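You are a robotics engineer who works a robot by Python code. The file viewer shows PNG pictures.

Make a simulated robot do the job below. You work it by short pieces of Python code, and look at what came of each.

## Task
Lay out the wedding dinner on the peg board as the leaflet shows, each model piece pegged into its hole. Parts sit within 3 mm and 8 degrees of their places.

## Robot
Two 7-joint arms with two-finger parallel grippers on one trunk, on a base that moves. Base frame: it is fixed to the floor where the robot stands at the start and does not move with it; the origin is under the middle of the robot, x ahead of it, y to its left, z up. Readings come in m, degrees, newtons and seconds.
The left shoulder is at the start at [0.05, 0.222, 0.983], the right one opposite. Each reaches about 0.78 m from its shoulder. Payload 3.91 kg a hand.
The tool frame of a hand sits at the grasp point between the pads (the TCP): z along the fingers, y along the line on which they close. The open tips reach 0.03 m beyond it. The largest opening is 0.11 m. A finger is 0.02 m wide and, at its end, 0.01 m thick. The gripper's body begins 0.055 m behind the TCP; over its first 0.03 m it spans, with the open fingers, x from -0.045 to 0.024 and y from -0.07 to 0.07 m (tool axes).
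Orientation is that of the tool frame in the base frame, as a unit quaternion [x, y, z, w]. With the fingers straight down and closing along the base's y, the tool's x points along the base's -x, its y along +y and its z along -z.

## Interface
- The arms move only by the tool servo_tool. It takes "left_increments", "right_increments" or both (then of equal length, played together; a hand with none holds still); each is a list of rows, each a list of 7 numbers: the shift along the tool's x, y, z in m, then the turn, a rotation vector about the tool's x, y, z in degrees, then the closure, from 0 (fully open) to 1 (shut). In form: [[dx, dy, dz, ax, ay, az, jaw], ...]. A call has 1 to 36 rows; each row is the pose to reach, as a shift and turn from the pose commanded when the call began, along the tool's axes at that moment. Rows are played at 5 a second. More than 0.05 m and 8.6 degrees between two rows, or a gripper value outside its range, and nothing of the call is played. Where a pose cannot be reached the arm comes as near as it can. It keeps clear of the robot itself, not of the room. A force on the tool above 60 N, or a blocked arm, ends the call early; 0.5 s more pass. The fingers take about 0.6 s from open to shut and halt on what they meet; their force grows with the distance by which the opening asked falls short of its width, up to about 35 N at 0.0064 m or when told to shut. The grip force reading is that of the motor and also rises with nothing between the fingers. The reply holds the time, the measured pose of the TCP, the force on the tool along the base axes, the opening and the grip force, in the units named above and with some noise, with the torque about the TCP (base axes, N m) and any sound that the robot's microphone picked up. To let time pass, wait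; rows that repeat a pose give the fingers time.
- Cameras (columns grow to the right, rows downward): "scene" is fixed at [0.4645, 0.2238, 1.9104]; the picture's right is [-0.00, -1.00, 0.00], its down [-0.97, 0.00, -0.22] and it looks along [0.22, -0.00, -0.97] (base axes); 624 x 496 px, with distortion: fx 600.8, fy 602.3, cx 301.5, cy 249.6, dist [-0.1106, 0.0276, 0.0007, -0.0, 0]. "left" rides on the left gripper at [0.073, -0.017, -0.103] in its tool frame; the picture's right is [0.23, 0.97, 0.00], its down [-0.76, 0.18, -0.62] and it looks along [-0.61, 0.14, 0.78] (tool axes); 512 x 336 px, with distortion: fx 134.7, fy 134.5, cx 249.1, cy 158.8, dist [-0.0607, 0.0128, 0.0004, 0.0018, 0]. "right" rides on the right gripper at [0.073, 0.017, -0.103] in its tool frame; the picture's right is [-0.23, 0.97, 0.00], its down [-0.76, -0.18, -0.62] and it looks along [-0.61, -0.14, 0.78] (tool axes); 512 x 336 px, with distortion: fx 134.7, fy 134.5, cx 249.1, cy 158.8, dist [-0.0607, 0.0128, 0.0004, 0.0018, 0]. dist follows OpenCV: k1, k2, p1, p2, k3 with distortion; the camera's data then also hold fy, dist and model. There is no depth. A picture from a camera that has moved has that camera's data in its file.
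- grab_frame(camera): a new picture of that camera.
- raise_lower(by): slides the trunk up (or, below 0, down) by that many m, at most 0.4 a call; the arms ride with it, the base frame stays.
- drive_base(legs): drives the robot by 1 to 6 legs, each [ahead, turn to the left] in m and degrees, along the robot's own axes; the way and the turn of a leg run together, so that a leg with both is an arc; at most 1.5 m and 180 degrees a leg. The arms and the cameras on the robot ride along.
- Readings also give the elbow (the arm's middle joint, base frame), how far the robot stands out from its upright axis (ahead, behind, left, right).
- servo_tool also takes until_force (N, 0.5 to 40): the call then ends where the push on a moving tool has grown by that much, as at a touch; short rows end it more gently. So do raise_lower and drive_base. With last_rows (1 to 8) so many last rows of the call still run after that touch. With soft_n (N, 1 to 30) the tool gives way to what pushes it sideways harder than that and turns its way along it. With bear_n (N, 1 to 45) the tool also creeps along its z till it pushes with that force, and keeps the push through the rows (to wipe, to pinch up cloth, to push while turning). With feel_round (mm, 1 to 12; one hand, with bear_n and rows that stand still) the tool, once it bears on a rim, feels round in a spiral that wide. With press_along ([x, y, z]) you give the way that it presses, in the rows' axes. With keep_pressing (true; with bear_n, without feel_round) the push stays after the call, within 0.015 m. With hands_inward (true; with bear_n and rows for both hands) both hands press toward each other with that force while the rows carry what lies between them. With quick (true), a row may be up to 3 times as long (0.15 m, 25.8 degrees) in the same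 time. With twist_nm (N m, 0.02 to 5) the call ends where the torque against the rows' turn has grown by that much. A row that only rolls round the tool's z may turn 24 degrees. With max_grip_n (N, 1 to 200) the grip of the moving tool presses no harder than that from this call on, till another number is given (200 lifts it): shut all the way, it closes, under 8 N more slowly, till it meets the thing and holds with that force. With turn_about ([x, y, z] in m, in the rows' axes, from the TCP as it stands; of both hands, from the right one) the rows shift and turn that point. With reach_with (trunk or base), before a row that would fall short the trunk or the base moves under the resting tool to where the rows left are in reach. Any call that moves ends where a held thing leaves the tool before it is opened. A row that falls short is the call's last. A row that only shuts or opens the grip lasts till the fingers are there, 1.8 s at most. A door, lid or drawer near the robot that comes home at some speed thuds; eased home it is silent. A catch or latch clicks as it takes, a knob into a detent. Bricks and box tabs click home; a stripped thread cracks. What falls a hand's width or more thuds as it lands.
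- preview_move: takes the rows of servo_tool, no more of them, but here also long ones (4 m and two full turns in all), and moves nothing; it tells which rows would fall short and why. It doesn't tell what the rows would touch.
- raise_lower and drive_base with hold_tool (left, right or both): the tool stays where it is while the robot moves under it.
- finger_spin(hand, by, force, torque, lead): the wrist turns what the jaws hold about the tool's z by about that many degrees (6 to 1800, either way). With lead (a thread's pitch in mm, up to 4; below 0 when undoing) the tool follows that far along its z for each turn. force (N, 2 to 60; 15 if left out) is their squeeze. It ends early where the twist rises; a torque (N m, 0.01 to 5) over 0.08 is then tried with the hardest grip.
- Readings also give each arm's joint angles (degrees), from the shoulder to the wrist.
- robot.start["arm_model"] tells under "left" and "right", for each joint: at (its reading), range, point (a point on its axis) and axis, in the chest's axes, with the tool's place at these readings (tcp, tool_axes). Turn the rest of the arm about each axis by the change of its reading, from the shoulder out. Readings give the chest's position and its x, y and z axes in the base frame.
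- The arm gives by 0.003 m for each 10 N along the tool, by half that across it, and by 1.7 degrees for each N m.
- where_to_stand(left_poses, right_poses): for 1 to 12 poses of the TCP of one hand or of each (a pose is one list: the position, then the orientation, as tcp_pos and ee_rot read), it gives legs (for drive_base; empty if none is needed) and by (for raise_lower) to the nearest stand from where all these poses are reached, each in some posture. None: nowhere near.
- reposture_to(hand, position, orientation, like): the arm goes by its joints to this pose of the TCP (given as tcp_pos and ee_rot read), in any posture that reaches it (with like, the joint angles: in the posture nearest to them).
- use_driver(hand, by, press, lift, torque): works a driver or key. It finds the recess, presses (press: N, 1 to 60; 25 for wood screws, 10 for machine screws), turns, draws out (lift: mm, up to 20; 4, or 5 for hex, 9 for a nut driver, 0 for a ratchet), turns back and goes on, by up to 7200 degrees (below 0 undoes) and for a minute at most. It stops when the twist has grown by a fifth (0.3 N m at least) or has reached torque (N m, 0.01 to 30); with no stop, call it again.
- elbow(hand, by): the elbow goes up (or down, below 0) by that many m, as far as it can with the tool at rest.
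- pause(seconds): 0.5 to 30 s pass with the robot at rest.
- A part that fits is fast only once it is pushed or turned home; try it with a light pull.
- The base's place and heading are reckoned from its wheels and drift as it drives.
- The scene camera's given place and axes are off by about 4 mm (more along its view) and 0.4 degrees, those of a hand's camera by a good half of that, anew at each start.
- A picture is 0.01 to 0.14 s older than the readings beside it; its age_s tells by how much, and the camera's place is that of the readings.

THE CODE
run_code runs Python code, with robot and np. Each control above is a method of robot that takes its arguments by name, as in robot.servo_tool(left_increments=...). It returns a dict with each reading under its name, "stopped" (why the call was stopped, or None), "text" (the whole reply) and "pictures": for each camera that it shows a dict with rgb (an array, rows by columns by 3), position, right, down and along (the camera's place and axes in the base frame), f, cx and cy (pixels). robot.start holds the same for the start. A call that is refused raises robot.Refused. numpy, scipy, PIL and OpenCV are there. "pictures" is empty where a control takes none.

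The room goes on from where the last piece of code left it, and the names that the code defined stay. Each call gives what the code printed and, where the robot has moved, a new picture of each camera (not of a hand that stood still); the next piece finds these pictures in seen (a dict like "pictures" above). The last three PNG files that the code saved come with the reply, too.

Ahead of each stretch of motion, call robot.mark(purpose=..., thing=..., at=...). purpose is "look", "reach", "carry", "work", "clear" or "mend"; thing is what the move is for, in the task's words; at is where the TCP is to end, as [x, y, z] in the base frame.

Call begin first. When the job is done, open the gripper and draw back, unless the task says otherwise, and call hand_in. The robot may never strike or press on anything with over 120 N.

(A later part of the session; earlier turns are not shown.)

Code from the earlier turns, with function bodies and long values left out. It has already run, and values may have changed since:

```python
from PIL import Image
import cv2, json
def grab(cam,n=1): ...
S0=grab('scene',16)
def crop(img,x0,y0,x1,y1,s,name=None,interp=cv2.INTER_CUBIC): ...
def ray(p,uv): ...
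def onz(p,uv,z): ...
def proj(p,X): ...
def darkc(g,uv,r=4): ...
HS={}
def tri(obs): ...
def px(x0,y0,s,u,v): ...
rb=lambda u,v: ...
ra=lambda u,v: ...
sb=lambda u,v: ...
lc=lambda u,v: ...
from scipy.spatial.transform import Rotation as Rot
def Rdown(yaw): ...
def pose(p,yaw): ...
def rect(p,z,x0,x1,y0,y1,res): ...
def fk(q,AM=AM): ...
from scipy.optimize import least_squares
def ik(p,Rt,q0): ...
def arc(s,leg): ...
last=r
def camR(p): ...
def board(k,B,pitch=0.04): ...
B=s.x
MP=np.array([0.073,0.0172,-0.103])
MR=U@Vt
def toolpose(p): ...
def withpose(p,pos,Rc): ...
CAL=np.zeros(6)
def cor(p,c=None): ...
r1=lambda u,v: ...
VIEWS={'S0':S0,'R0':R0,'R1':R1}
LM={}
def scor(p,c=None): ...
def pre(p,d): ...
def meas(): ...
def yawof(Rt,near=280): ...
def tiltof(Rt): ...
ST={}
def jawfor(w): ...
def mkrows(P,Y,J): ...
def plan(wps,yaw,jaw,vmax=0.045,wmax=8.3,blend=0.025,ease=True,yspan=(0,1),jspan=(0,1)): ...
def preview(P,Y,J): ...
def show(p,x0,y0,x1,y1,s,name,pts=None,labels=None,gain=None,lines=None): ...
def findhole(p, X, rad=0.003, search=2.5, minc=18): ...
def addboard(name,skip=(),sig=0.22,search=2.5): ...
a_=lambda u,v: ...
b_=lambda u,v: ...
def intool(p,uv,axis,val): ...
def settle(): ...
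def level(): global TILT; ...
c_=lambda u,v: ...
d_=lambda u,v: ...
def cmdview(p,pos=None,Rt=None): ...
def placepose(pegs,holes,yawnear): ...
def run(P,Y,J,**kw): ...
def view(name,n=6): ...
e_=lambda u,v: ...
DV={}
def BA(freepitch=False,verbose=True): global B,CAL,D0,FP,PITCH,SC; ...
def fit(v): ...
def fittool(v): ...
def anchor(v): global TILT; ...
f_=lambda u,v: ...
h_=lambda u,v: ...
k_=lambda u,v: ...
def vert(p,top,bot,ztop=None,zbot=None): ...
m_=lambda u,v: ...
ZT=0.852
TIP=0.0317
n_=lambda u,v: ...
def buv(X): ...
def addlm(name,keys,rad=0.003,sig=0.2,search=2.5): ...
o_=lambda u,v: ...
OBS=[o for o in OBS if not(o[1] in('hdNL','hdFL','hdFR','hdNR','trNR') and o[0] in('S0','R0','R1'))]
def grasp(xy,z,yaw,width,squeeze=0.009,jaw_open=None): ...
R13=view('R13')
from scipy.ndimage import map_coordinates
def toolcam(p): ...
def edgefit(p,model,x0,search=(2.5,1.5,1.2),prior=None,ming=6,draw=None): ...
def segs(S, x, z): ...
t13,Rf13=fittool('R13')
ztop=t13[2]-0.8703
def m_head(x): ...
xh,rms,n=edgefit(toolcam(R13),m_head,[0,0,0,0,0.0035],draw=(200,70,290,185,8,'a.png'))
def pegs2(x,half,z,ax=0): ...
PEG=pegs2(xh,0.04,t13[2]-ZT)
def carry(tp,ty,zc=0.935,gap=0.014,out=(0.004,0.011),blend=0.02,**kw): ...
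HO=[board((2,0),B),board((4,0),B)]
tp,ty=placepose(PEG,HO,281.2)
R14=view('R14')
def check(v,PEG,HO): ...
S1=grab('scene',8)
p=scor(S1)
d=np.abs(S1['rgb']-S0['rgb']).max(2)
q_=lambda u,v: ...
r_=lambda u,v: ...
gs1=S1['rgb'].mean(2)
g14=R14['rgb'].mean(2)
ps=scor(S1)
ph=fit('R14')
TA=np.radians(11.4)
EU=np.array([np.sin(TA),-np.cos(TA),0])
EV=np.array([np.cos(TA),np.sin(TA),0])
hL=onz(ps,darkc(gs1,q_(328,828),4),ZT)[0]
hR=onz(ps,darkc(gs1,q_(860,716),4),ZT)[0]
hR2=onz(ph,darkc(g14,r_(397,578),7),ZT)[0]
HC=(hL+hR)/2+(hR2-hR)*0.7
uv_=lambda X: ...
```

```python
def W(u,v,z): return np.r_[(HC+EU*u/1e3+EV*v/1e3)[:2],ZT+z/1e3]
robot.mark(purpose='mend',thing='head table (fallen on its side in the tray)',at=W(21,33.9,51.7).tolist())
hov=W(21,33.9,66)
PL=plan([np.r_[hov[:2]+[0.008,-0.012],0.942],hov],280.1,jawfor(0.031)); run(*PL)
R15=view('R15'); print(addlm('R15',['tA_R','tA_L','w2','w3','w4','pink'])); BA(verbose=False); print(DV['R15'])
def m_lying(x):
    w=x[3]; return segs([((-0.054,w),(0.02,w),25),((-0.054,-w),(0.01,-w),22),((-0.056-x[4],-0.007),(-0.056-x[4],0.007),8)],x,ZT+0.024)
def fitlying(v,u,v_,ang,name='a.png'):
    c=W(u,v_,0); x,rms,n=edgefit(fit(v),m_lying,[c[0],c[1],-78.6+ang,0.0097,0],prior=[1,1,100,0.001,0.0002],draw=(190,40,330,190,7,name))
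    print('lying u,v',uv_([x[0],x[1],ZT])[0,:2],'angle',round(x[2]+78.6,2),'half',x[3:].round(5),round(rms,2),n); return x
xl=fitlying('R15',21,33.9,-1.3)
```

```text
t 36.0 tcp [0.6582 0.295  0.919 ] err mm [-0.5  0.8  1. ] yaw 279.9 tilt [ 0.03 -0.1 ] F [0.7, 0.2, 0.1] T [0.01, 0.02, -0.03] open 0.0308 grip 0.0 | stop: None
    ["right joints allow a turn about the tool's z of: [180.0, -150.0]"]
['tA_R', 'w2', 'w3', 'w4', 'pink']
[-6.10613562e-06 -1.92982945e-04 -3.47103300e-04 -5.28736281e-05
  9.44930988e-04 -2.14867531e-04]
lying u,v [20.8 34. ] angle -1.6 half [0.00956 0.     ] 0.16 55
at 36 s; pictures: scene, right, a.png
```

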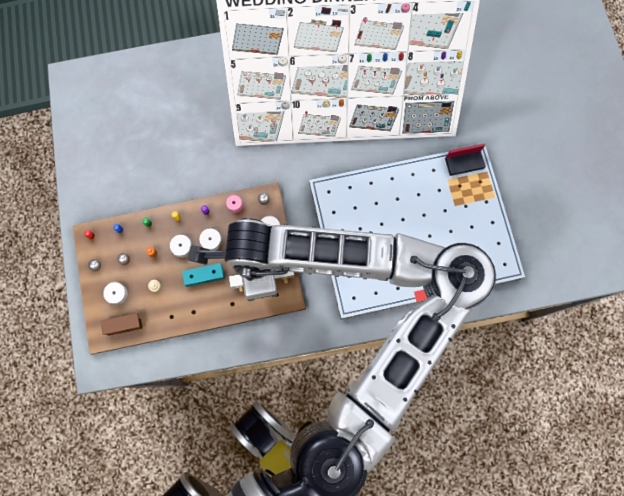

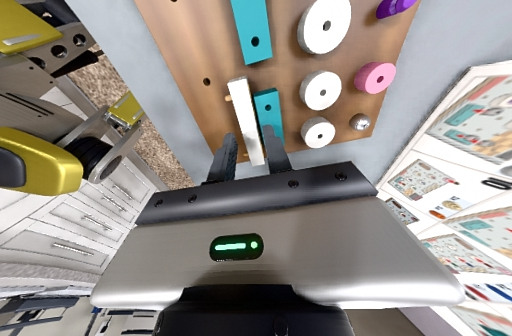

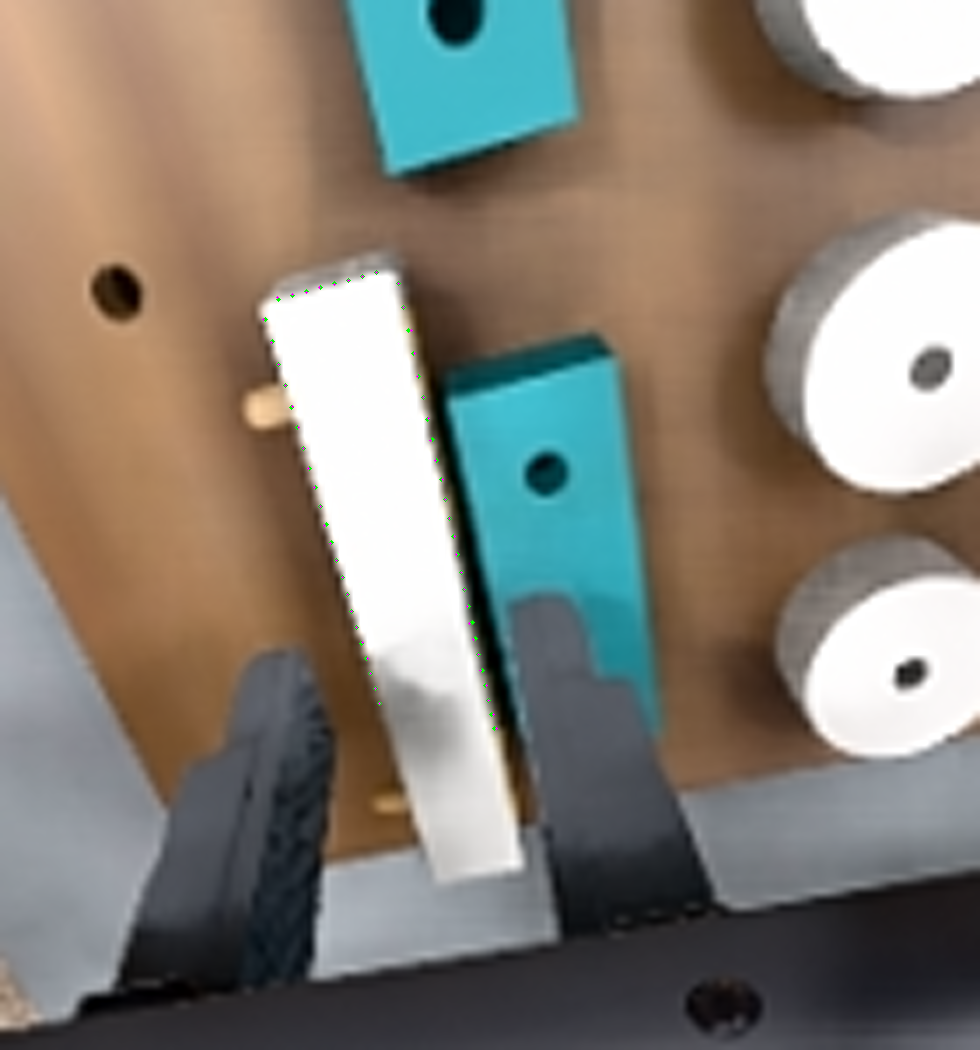

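```python
s_=lambda u,v:px(190,40,7,u,v)
hl=onz(fit('R15'),darkc(R15['rgb'].mean(2),s_(117,293),6),ZT); print('left hole',uv_(hl),'right hole',uv_(hR2))
anchor('R15')
c=W(20.8,34.0,51.0); jo=ST['jaw']; jc=jawfor(0.0155)
run([c+[0,0,0.009],c+[0,0,0.003],c,c,c,c],[279.8]*6,[jo,jo,jo,jawfor(0.021),jc,jc])
if 0.016<last['right_opening']<0.021:
    d=W(0,23.3,51.3); fr=[0.15,0.45,0.75,0.93,1.0]
    run([c+(d-c)*f for f in fr],[279.8+1.4*f for f in fr],[jc]*5)
R16=view('R16'); print(addlm('R16',['tA_R','tA_L','w2','w3','w4','pink'])); BA(verbose=False); print(DV['R16'])
xl=fitlying('R16',0,23.3,-0.2)
```

```text
left hole [[-40.5   0.1   0. ]] right hole [[40.2 -0.   0. ]]
anchor shift mm [-0.65  0.59  0.69] turn [-0.1   0.03 -0.22]
t 37.9 tcp [0.6589 0.2937 0.9018] err mm [ 0.  -0.7 -1.2] yaw 280.0 tilt [-0.04 -0.07] F [0.4, 0.3, 0.8] T [0.01, -0.02, 0.01] open 0.0186 grip 13.3 | stop: None
    ["right joints allow a turn about the tool's z of: [180.0, -150.0]"]
t 39.3 tcp [0.6423 0.3122 0.9043] err mm [-1.9 -0.5  1. ] yaw 281.52 tilt [0.07 0.24] F [0.8, 0.0, -0.6] T [0.0, 0.02, 0.0] open 0.0182 grip 13.4 | stop: None
    ["right joints allow a turn about the tool's z of: [180.0, -160.0]"]
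['tA_R', 'w2', 'w3', 'w4', 'pink']
[ 0.00104027 -0.00012167 -0.00064564  0.00062052 -0.00035839 -0.0007246 ]
lying u,v [ 0.  22.8] angle 0.15 half [ 0.00967 -0.     ] 0.35 49
at 39 s; pictures: scene, right, a.png
```

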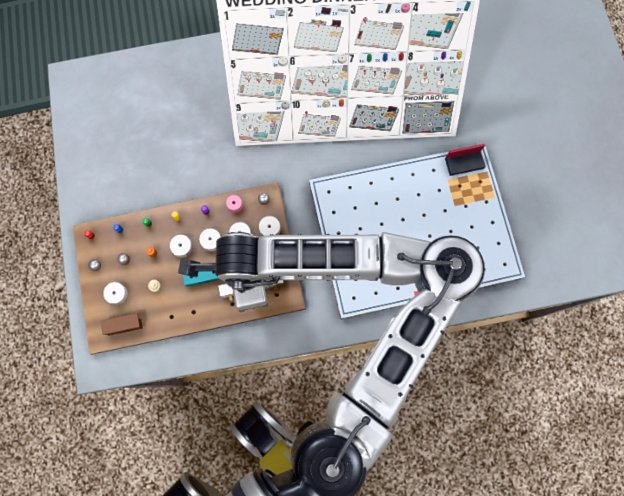

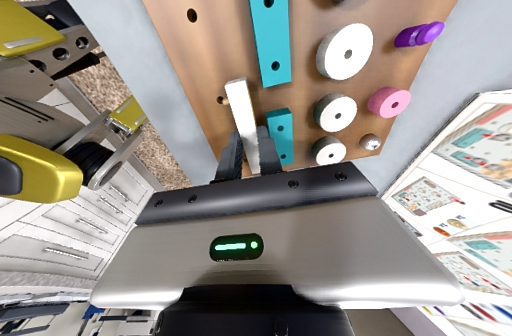

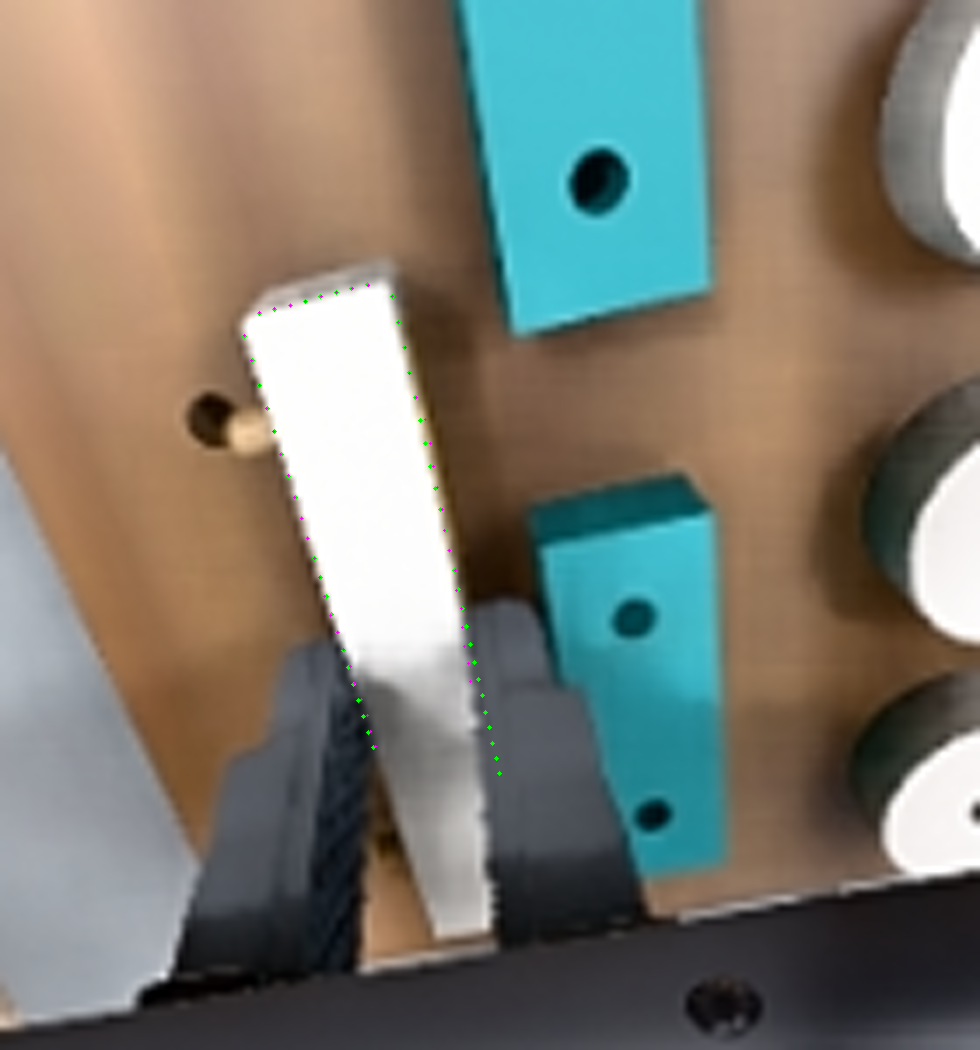

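```python
anchor('R16'); t_=uv_(ST['p'])[0]; print(t_)
TZ=TIP*1e3
R_=[(t_[1],t_[2]-1.3,0.0155),(t_[1],t_[2]-1.3,0.028),(18,20+TZ,0.040),(13.0,20+TZ,0.040)]
for th in (11,22,33,43,52):
    a=np.radians(th); R_.append((13.5+19*np.cos(a)-20*np.sin(a)-20,19*np.sin(a)+20*np.cos(a)+TZ,0.040))
run([W(t_[0],v,z) for v,z,o in R_],[281.2]*len(R_),[jawfor(o) for v,z,o in R_])
R17=view('R17'); print(addlm('R17',['tA_R','tA_L','w2','w3','w4','pink'])); BA(verbose=False)
box=lambda u0,u1,v0,v1,z:[W(u0,v0,z),W(u1,v0,z),W(u1,v1,z),W(u0,v1,z),W(u0,v0,z)]
show(fit('R17'),190,40,330,190,7,'a.png',lines=[box(-56,56,-12,12,18.4)]);
```

```text
anchor shift mm [-0.86 -0.54  0.29] turn [ 0.28 -0.09  0.28]
[ 0.4 22.3 51.6]
t 41.4 tcp [0.6132 0.3069 0.9123] err mm [2.1 1.3 1.3] yaw 281.07 tilt [-0.12 -0.16] F [-0.6, 0.1, 0.2] T [0.03, -0.02, -0.02] open 0.04 grip 0.1 | stop: None
    ["right joints allow a turn about the tool's z of: [170.0, -160.0]"]
['tA_R', 'w2', 'w3', 'w4']
at 41 s; pictures: scene, right, a.png
```

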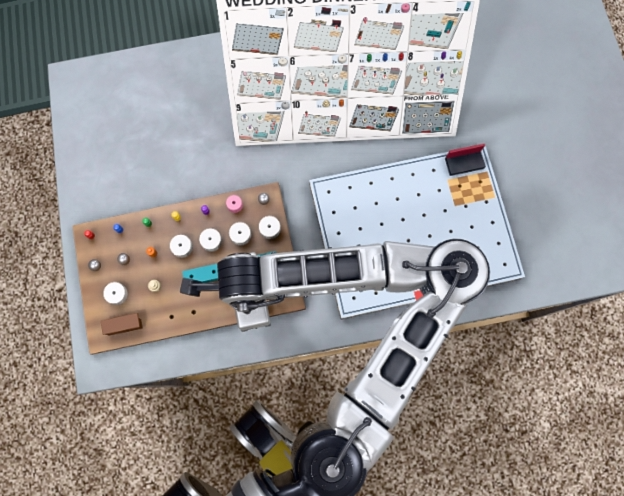

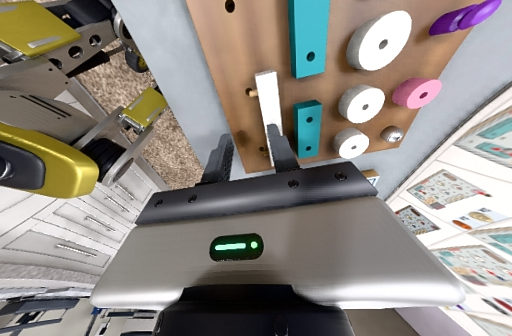

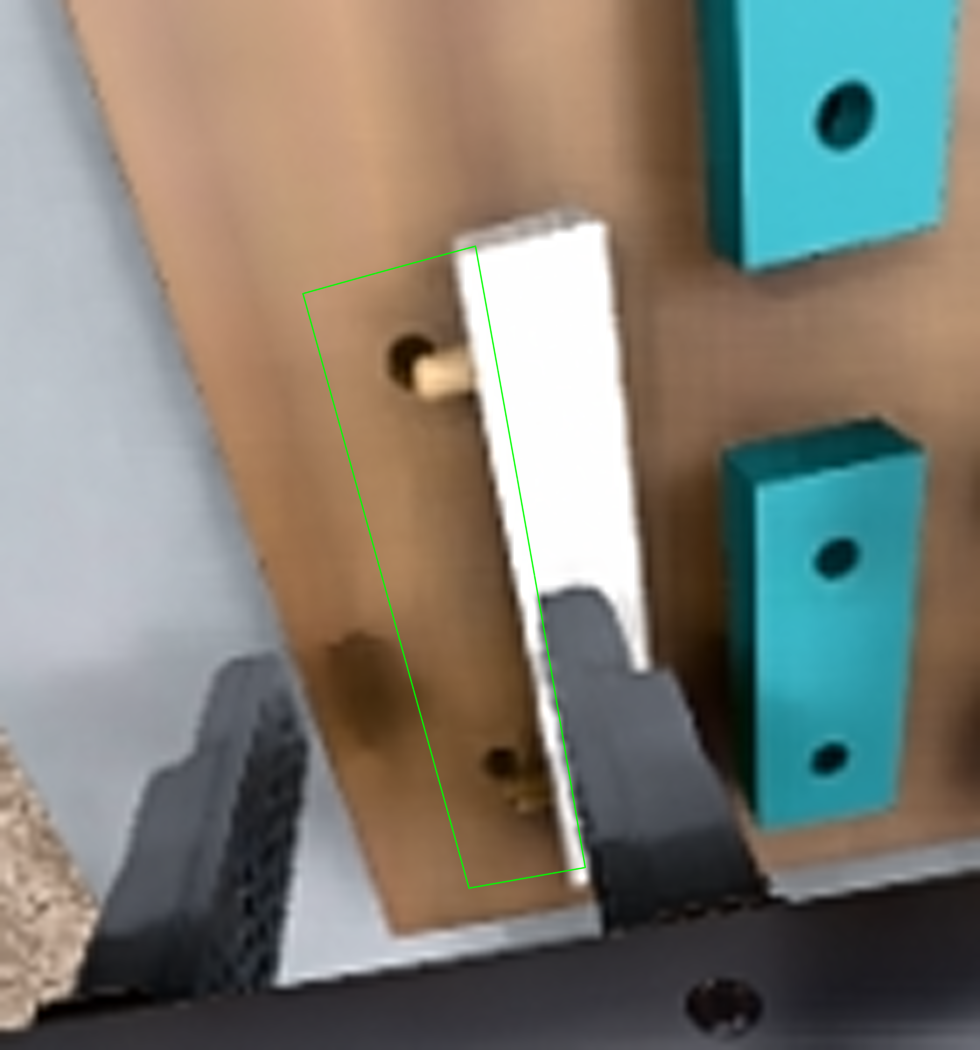

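```python
def m_lying(x):
    w=x[3]; return segs([((-0.054,w),(-0.005,w),18),((-0.054,-w),(-0.002,-w),18),((0.02,-w),(0.05,-w),8),((-0.056-x[4],-0.007),(-0.056-x[4],0.007),8)],x,ZT+0.024)
xl=fitlying('R17',0,22,1.5)
anchor('R17')
def runposes(poses,J,quiet=False,dry=False,**kw):
    # poses: list of (position, Rotation)
    global last
    R0_=Rot.from_matrix(ST['R'])
    rows=[[*map(float,R0_.inv().apply(np.array(p)-ST['p'])),*map(float,(R0_.inv()*Rq).as_rotvec(degrees=True)),float(j)] for (p,Rq),j in zip(poses,J)]
    if dry: return robot.preview_move(right_increments=rows)['text']
    last=robot.servo_tool(right_increments=rows,**kw)
    Rt=poses[-1][1].as_matrix(); ST.update(p=np.array(poses[-1][0],float),R=Rt,yaw=yawof(Rt,ST['yaw']),jaw=float(J[-1]))
    ST['m'],ST['Rm']=meas()
    print('t',last['t'],'tcp',ST['m'].round(4),'err mm',((ST['m']-ST['p'])*1e3).round(1),'rot err',Rot.from_matrix(ST['Rm']@Rt.T).as_rotvec(degrees=True).round(2),'F',last['right_force'],'open',last['right_opening'],'grip',last['right_grasp_force'],'| stop:',last['stopped'],last['right_joint angles'])
    return last
def tiltpose(th,d=13.6,s=17,lift=0.5,back=0,off=0):
    Rq=Rot.from_rotvec(EU*np.radians(th)); piv=W(0,d,lift)
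    return piv+Rq.apply(EV*(9.5+off)/1e3+[0,0,(s+TZ+back)/1e3]),Rq*Rdown(281.25)
print(uv_(tiltpose(50)[0]))
ps_=[tiltpose(t) for t in np.linspace(0,50,8)]
print(runposes(ps_,[ST['jaw']]*8,dry=True))
Rb=Rot.from_euler('z',44.15,degrees=True)
for dz in (0,0.08,0.12):
    p_,Rq=tiltpose(50); q,e=ik(Rb.inv().apply(p_-[0.1825,0.3183,1.102+dz]),(Rb.inv()*Rq).as_matrix(),np.array(last['right_joint angles'])); print(dz,q.round(0),round(e,3),(Rb.apply(fk(q)[2][3])+[0.1825,0.3183,1.102+dz]).round(3))
```

```text
lying u,v [ 0.  18.7] angle 0.25 half [ 0.00961 -0.     ] 0.62 48
anchor shift mm [0.87 1.12 0.79] turn [-0.16  0.3  -0.17]
[[  0.  -17.6  39.1]]
right hand would fall short: row 5, 6, 7, 8 (row 5: joint 4 at its end (1 is at the shoulder); short by 0.009 m and 9.0 degrees; the last pose is in reach with the trunk moved by 0.1 m; with reach_with the robot looks for a place from which the rows are in reach)
0 [ 109.   43. -147.  144. -143.  100.   57.] 6.128 [0.665 0.208 1.161]
0.08 [  92.   49. -147.  144. -164.  103.   58.] 1.993 [0.671 0.182 1.171]
0.12 [  86.   44. -147.  138. -164.  102.   62.] 2.455 [0.669 0.203 1.189]
at 41 s; pictures: scene, a.png
```

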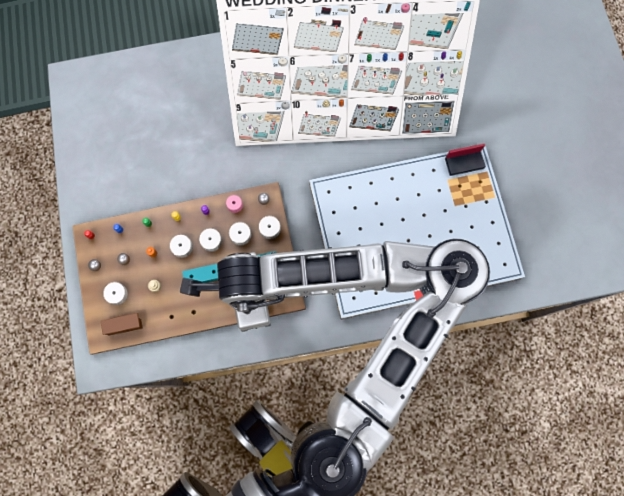

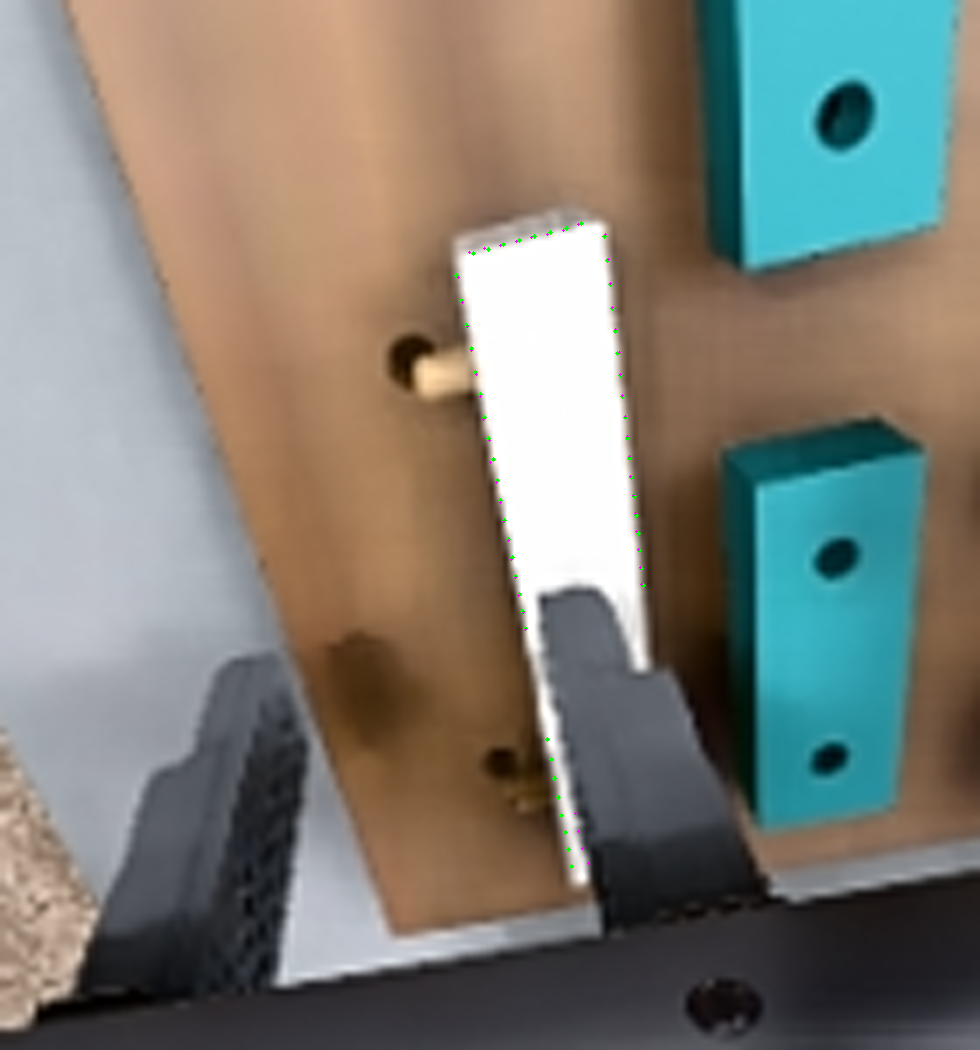

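```python
def circ(c,r,z,a0=0,a1=360,n=24):
    th=np.radians(np.linspace(a0,a1,n,endpoint=(a1-a0)<360)); return np.c_[c[0]+r*np.cos(th),c[1]+r*np.sin(th),np.full(n,z)],np.c_[-np.sin(th),np.cos(th),0*th]
for v,k in [('R9',(5,0)),('R11',(5,0)),('R14',(0,0)),('R14',(0,1)),('R7',(4,0))]:
    c=board(k,B); x,rms,n=edgefit(fit(v),lambda x:circ(x,x[2],B[2]),[c[0],c[1],0.0033],search=(1.2,1.0)); print(v,k,'dia',round(2e3*x[2],2),((x[:2]-c[:2])*1e3).round(2),round(rms,2))
c=LM['tA_R']; x,rms,n=edgefit(fit('R16'),lambda x:circ(x,x[2],c[2]),[c[0],c[1],0.0033],search=(1.5,1.0)); print('teal hole',2e3*x[2])
print('peg',uv_(onz(fit('R17'),[s_(445,352),s_(452,398),s_(413,378),s_(470,370)],ZT+0.012)))
ba=np.radians(B[3]); BU=np.array([np.sin(ba),-np.cos(ba),0]); BV=np.array([np.cos(ba),np.sin(ba),0])
def tiltB(th,d=13.7,s=17.5,lift=0.3,back=0,off=0,du=0):
    Rq=Rot.from_rotvec(BU*np.radians(th)); piv=board((3,0),B)+BV*d/1e3+BU*du/1e3+[0,0,lift/1e3]
    return piv+Rq.apply(BV*(9.5+off)/1e3+[0,0,(s+TZ+back)/1e3]),Rq*Rdown(270+B[3])
pa=W(0,18.7,110); pb,Rb_=tiltB(53,lift=40)
ps_=[(pa,Rdown(281.3))]+[(pa+(pb-pa)*f,tiltB(53*max(0,(f-0.2)/0.8))[1]) for f in np.linspace(0.1,1,10)]+[tiltB(53),tiltB(53,back=20)]
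print(runposes(ps_,[0.5]*len(ps_),dry=True))
p_,Rq=tiltB(53); q,e=ik(Rb.inv().apply(p_-[0.1825,0.3183,1.102]),(Rb.inv()*Rq).as_matrix(),np.array([100,100,-96,110,-88,90,-40.])); print(q.round(0),round(e,3),[(Rb.apply(fk(q)[2][i])+[0.1825,0.3183,1.102]).round(3) for i in(3,5)])
```

```text
R9 (5, 0) dia 6.12 [-0.29 -0.03] 0.07
R11 (5, 0) dia 5.9 [-0.02 -0.03] 0.11
R14 (0, 0) dia 6.03 [ 0.09 -0.16] 0.08
R14 (0, 1) dia 6.16 [-0.03 -0.13] 0.04
R7 (4, 0) dia 6.07 [-0.03  0.01] 0.1
teal hole 6.92016438961653
peg [[-42.7   5.1  12. ]
 [-36.2   4.7  12. ]
 [-40.3  -0.3  12. ]
 [-39.4   8.2  12. ]]
every row is in reach
[  90.  128. -109.  113. -134.   26.  -44.] 0.0 [array([ 0.424, -0.1  ,  1.096]), array([0.67 , 0.021, 1.007])]
at 41 s; pictures: scene
```

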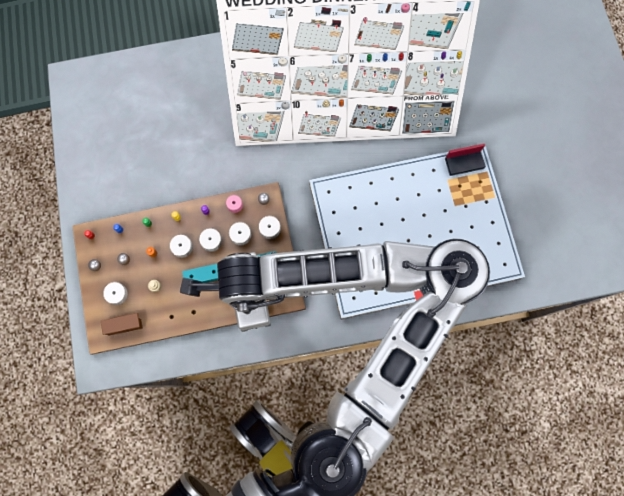

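```python
c=W(0,18.9,17+TZ); h=W(0,18.9,28.5+TZ); p0=ST['p'].copy(); jo=jawfor(0.031); jc=jawfor(0.008)
robot.mark(purpose='mend',thing='head table (grip it where it lies)',at=c.tolist())
run([p0+(h-p0)*0.4+[0,0,0.001],p0+(h-p0)*0.9,h-[0,0,0.003],c+[0,0,0.003],c,c,c,c],[281.5]*8,[jawfor(0.037),jawfor(0.033),jo,jo,jo,jawfor(0.021),jc,jc])
R18=view('R18'); print(addlm('R18',['tA_R','tA_L','w2','w3','w4','pink'])); BA(verbose=False); print(DV['R18'])
t18,Rf18=fittool('R18'); zt_=t18[2]-(ZT+0.024); print('tool',uv_(t18),'top in tool',zt_)
def m_in(x):
    w=x[3]; return segs([((0.054,w),(0.012,w),18),((0.054,-w),(0.012,-w),18),((-0.02,-w),(-0.04,-w),6),((0.056,-0.007),(0.056,0.007),8)],x,zt_)
xh,rms,n=edgefit(toolcam(R18),m_in,[0,0,0,0.0096],draw=(200,60,300,185,8,'a.png')); print(xh.round(5),rms,n)
```

```text
t 43.4 tcp [0.6397 0.3126 0.901 ] err mm [-0.2  0.8  0.3] yaw 281.55 tilt [-0.1  -0.16] F [0.3, 0.1, 0.1] T [0.02, -0.01, 0.01] open 0.0176 grip 33.1 | stop: None
    ["right joints allow a turn about the tool's z of: [180.0, -160.0]"]
['tA_R', 'w2', 'w3', 'pink']
[-8.77922787e-05 -3.49492894e-04 -4.84383184e-04 -5.77985818e-04
  1.36813312e-03 -2.03899564e-04]
tool [[-0.4 18.5 48.6]] top in tool 0.024571282730377897
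[5.0000e-04 3.2000e-04 3.2697e-01 9.6800e-03] 0.18793390833713416 50
at 43 s; pictures: scene, right, a.png
```

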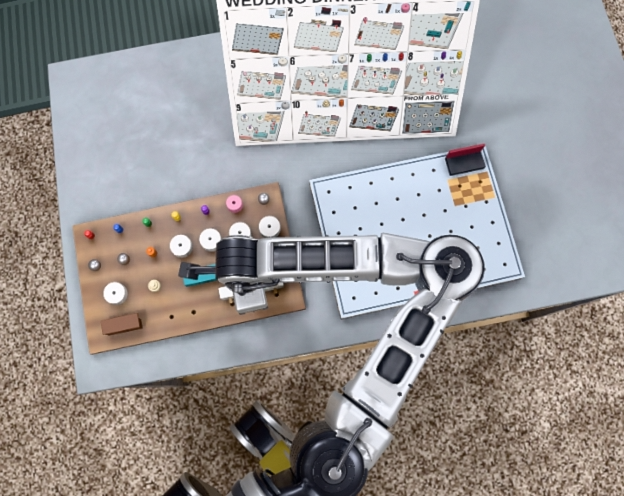

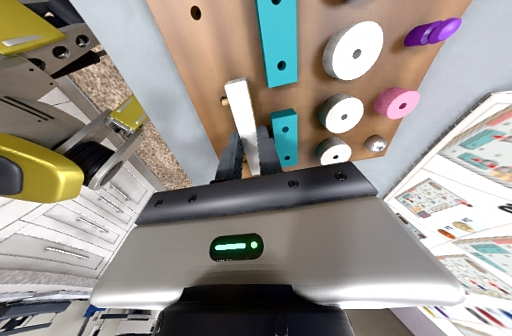

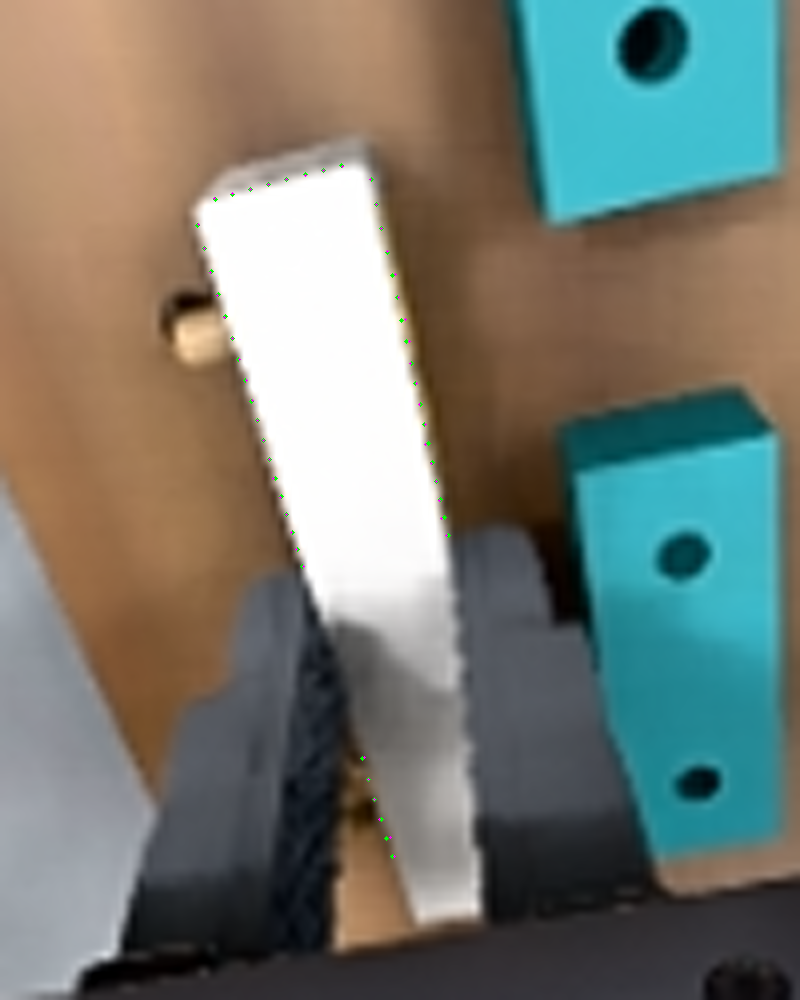

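```python
anchor('R18')
PIV=np.array([0.0005,-0.0092,0.0486]); RP=Rot.from_euler('z',0.33,degrees=True)   # pivot edge's middle and the piece's turn, tool frame
def tiltB(th,d=13.7,lift=0.0,back=0,du=0):
    Rq=Rot.from_rotvec(BU*np.radians(th))*Rdown(270+B[3])*RP.inv(); piv=board((3,0),B)+BV*d/1e3+BU*du/1e3+[0,0,lift/1e3]
    return piv-Rq.apply(PIV+[0,0,back/1e3]),Rq
pa=ST['p']+[0,0,0.05]; pb,_=tiltB(53,lift=48); ph_,Rh=tiltB(53,lift=12); R0q=Rot.from_matrix(ST['R'])
P,Y,J=plan([pa,pb,ph_],ST['yaw'],ST['jaw'],vmax=0.032,blend=0.02)
fr=np.clip(((P-pa)[:,:2]@(pb-pa)[:2])/np.sum((pb-pa)[:2]**2),0,1)
ps_=[(p,Rot.from_rotvec((Rh*R0q.inv()).as_rotvec()*f)*R0q) for p,f in zip(P,fr)]
print(len(ps_),np.diff(fr).max()*53); txt=runposes(ps_,J,dry=True); print(txt)
robot.mark(purpose='mend',thing='head table (carry it to its holes, tilted)',at=tiltB(53)[0].tolist())
if 'every row' in txt:
    runposes(ps_,J)
    R19=view('R19'); print(addboard('R19',skip=[(6,0),(7,0),(2,0),(3,0),(4,0)])); BA(verbose=False); print(DV.get('R19'))
    show(fit('R19'),90,0,340,200,6,'a.png',[board(k,B) for k in HS]);
```

```text
anchor shift mm [-0.49  0.36 -0.13] turn [-0.19  0.18  0.04]
14 5.183241422779798
every row is in reach
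t 46.6 tcp [0.8199 0.0474 0.9015] err mm [ 0.2 -2.6 -2.5] rot err [ 0.22 -0.29  0.06] F [0.1, 0.5, 0.3] open 0.0176 grip 33.1 | stop: None [111.9, 134.1, -112.6, 113.2, -125.3, 39.2, -66.2]
4
[-0.00019927  0.0004464  -0.00034342  0.00168071  0.0007863  -0.00012215]
at 47 s; pictures: scene, right, a.png
```

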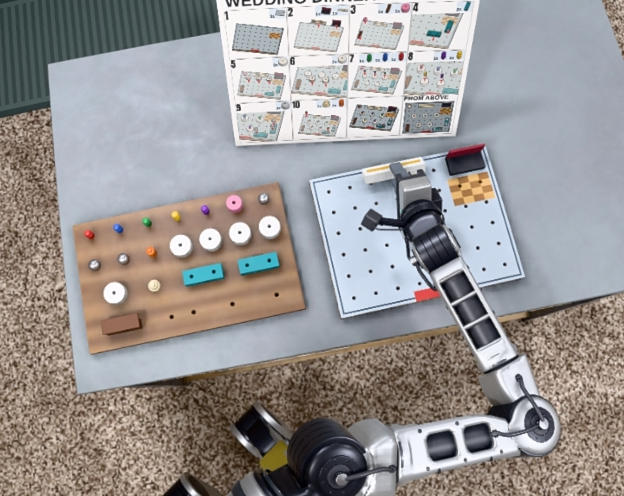

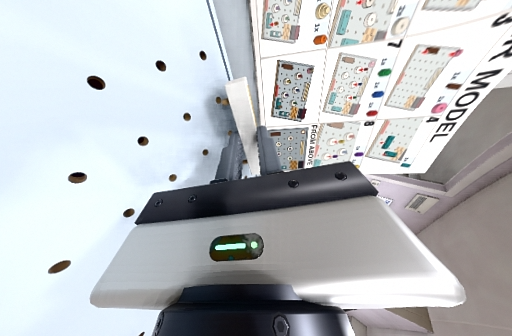

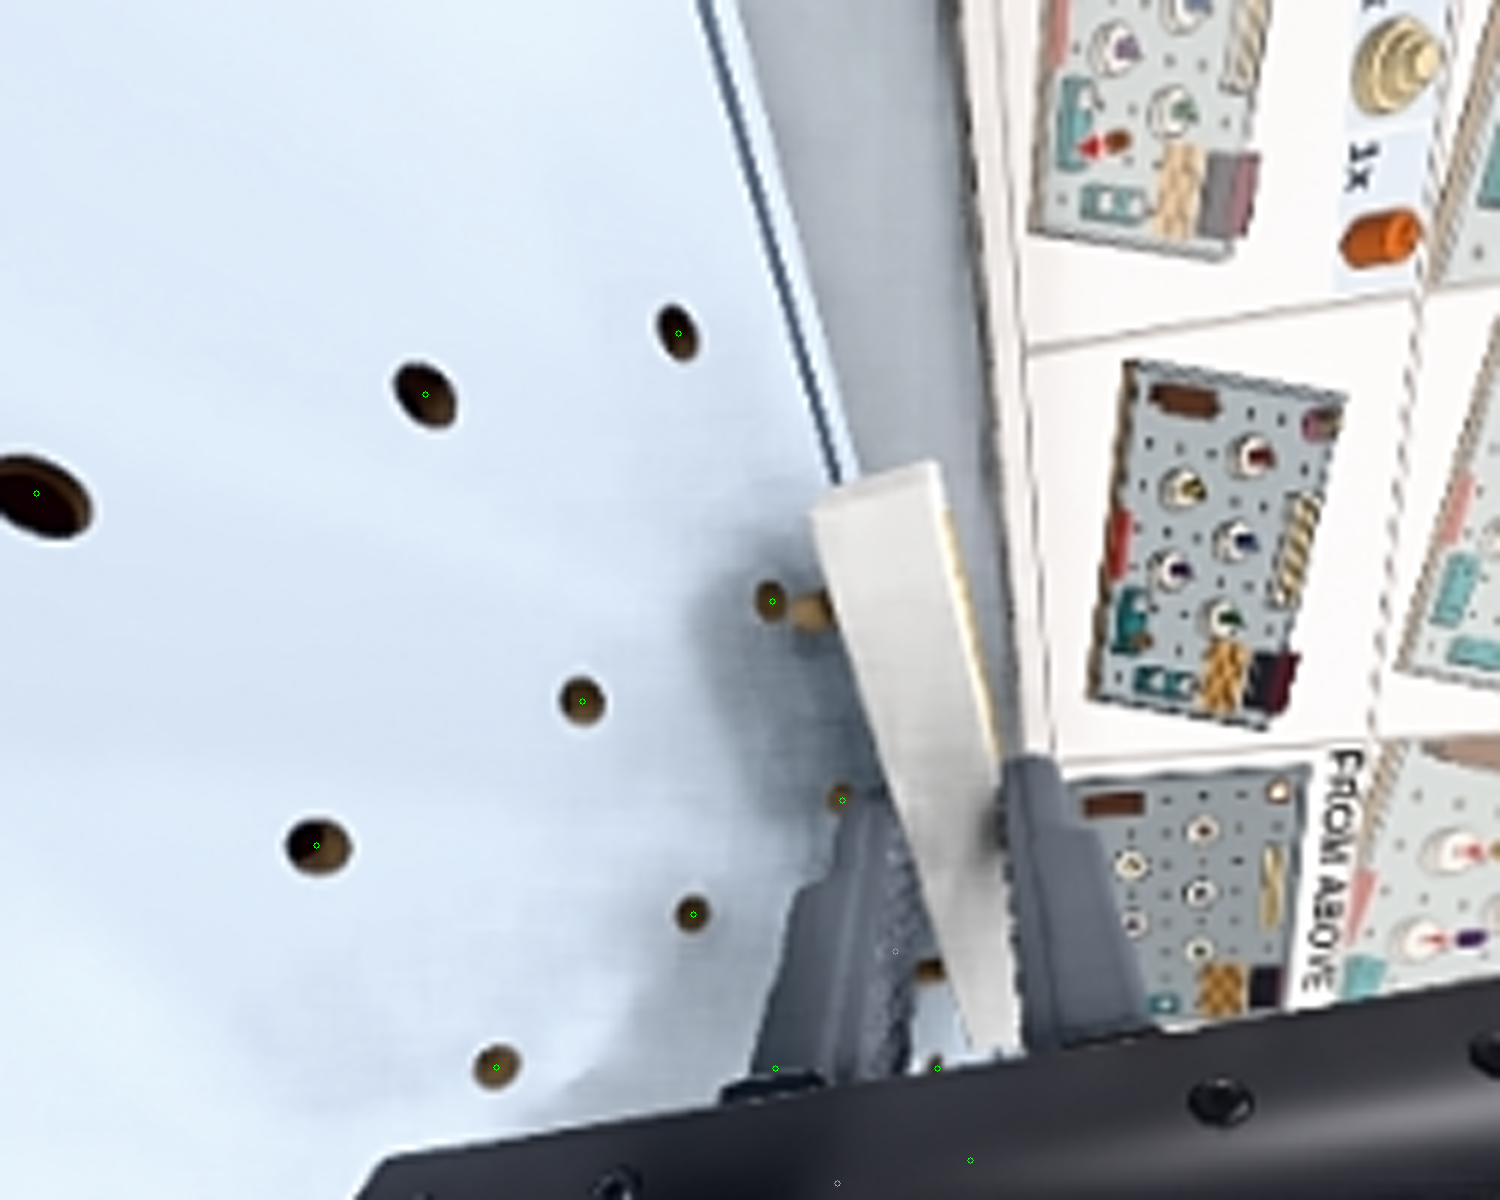

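```python
def addcirc(name,keys,r=0.0032,sig=0.2,search=(2.5,1.2)):
    p=fit(name); got=[]
    for k in keys:
        c=board(k,B) if isinstance(k,tuple) else LM[k]
        x,rms,n=edgefit(p,lambda x:circ(x,x[2],c[2]),[c[0],c[1],r],search=search)
        if n>=18 and rms<0.45:
            OBS[:]=[o for o in OBS if not(o[0]==name and o[1]==k)]; OBS.append((name,k,proj(p,[x[0],x[1],c[2]])[0],sig)); got.append((k,round(2e3*x[2],1)))
    return got
KS=[(1,0),(1,1),(1,2),(2,1),(2,2),(3,1),(3,2),(2,3),(3,3)]
print(addcirc('R19',KS)); BA(verbose=False); print(DV['R19'])
TIPS=np.array([RP.apply([s*0.04,-0.007,-0.012])+PIV for s in(1,-1)]); HO=[board((2,0),B),board((4,0),B)]
check('R19',TIPS,HO); anchor('R19')
runposes([tiltB(53,lift=l) for l in(7,4.5,4)],[ST['jaw']]*3)
R20=view('R20'); print(addcirc('R20',KS)); BA(verbose=False); check('R20',TIPS,HO)
t,Rf=fittool('R20'); show(fit('R20'),180,50,300,185,8,'a.png',[board(k,B) for k in HS]+list(t+TIPS@Rf.T));
```

```text
[((1, 0), np.float64(6.9)), ((1, 1), np.float64(6.9)), ((1, 2), np.float64(7.0)), ((2, 1), np.float64(6.9)), ((2, 2), np.float64(6.8)), ((3, 1), np.float64(6.5)), ((3, 2), np.float64(6.9)), ((2, 3), np.float64(7.0)), ((3, 3), np.float64(6.9))]
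[-2.94650808e-04  7.82044916e-04 -2.57157218e-04  7.42188047e-04
  6.02955252e-05 -1.41302573e-03]
peg - hole mm [[-0.16, -1.74, 9.37], [-0.23, -1.75, 9.07]] view fit [-0.29  0.78 -0.26]
anchor shift mm [-0.15 -1.84 -2.76] turn [ 0.27 -0.28 -0.02]
t 47.4 tcp [0.8201 0.051  0.9001] err mm [0.2 1.  2.3] rot err [-0.14  0.08 -0.07] F [-0.2, 0.6, 0.0] open 0.0176 grip 33.6 | stop: None [113.2, 134.1, -113.3, 113.3, -126.1, 40.5, -66.3]
[((1, 0), np.float64(6.8)), ((1, 1), np.float64(7.0)), ((1, 2), np.float64(7.1)), ((2, 1), np.float64(6.9)), ((2, 2), np.float64(7.0)), ((3, 1), np.float64(6.8)), ((3, 2), np.float64(6.9)), ((2, 3), np.float64(7.1)), ((3, 3), np.float64(6.9))]
peg - hole mm [[0.16, 0.51, 6.8], [0.06, 0.49, 7.07]] view fit [-0.   -0.31 -1.05]
at 47 s; pictures: scene, a.png
```

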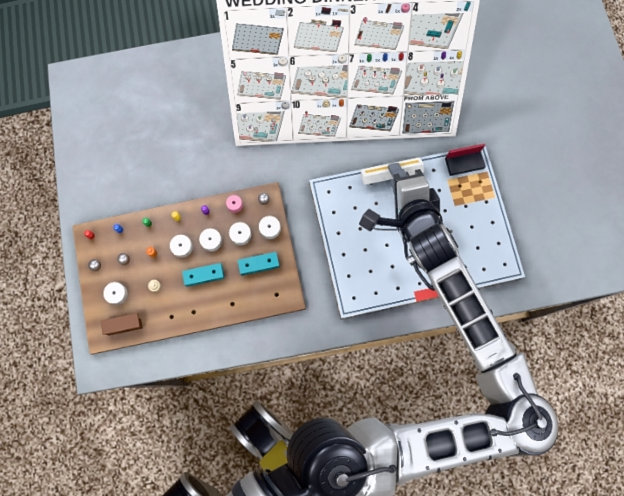

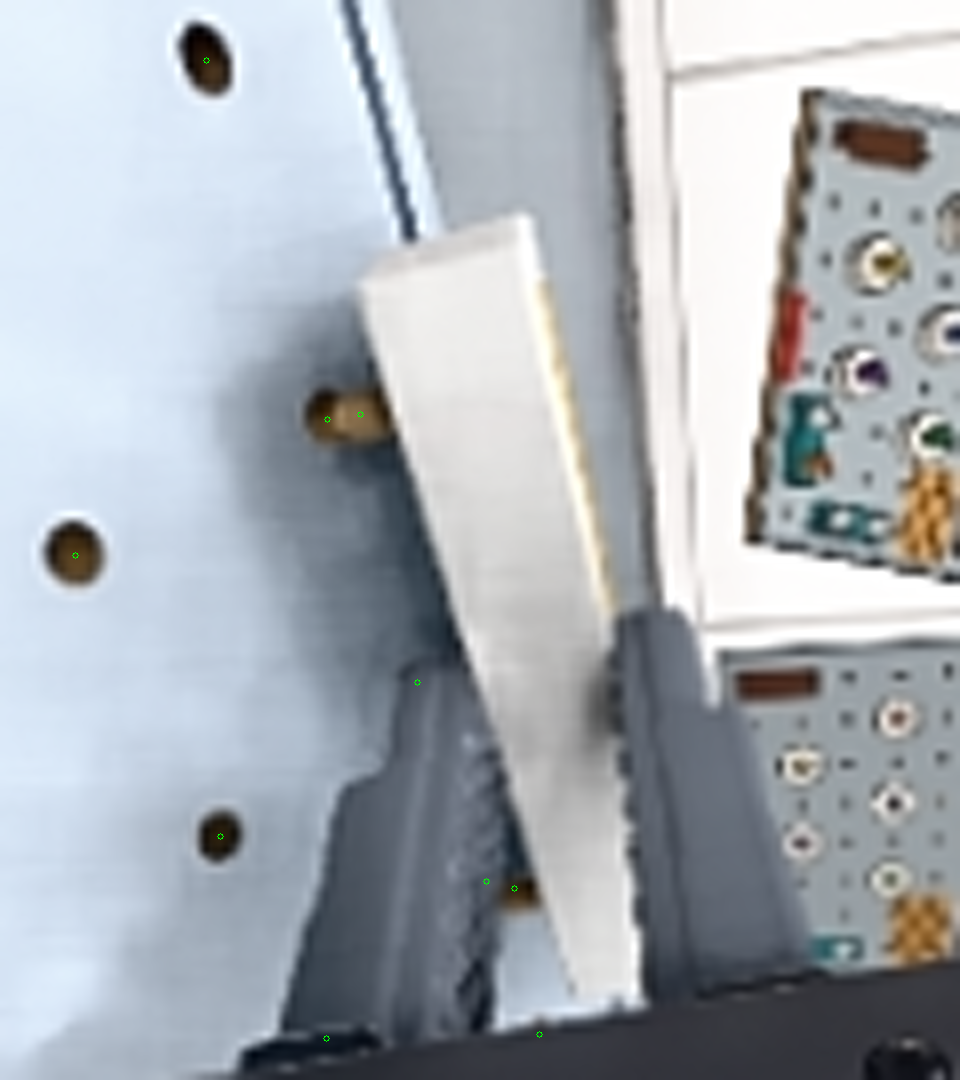

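```python
anchor('R20')
runposes([tiltB(53,lift=l) for l in(2.5,0.3,-0.6,-0.6)],[ST['jaw']]*4)
R21=view('R21'); print(addcirc('R21',KS)); BA(verbose=False); check('R21',TIPS,HO)
t,Rf=fittool('R21'); print('pivot z',(t+Rf@PIV-B[:3])[2]); show(fit('R21'),180,50,300,185,8,'a.png',[board(k,B) for k in HS]+list(t+TIPS@Rf.T));
```

```text
anchor shift mm [0.24 0.66 1.34] turn [-0.18  0.07 -0.06]
t 48.4 tcp [0.8186 0.0496 0.8936] err mm [-1.1 -0.5 -0.1] rot err [-0.05  0.04 -0.04] F [0.0, 0.6, -0.3] open 0.0176 grip 32.7 | stop: None [113.4, 134.2, -114.3, 112.9, -126.6, 39.6, -66.2]
[((1, 0), np.float64(6.9)), ((1, 1), np.float64(7.0)), ((1, 2), np.float64(7.1)), ((2, 1), np.float64(6.8)), ((2, 2), np.float64(6.9)), ((3, 1), np.float64(6.8)), ((3, 2), np.float64(6.8)), ((2, 3), np.float64(7.0)), ((3, 3), np.float64(6.9))]
peg - hole mm [[-0.27, -0.11, 1.49], [-0.32, -0.13, 1.65]] view fit [ 0.84  0.43 -0.14]
pivot z -0.00022646291284056375
at 48 s; pictures: scene, right, a.png
```

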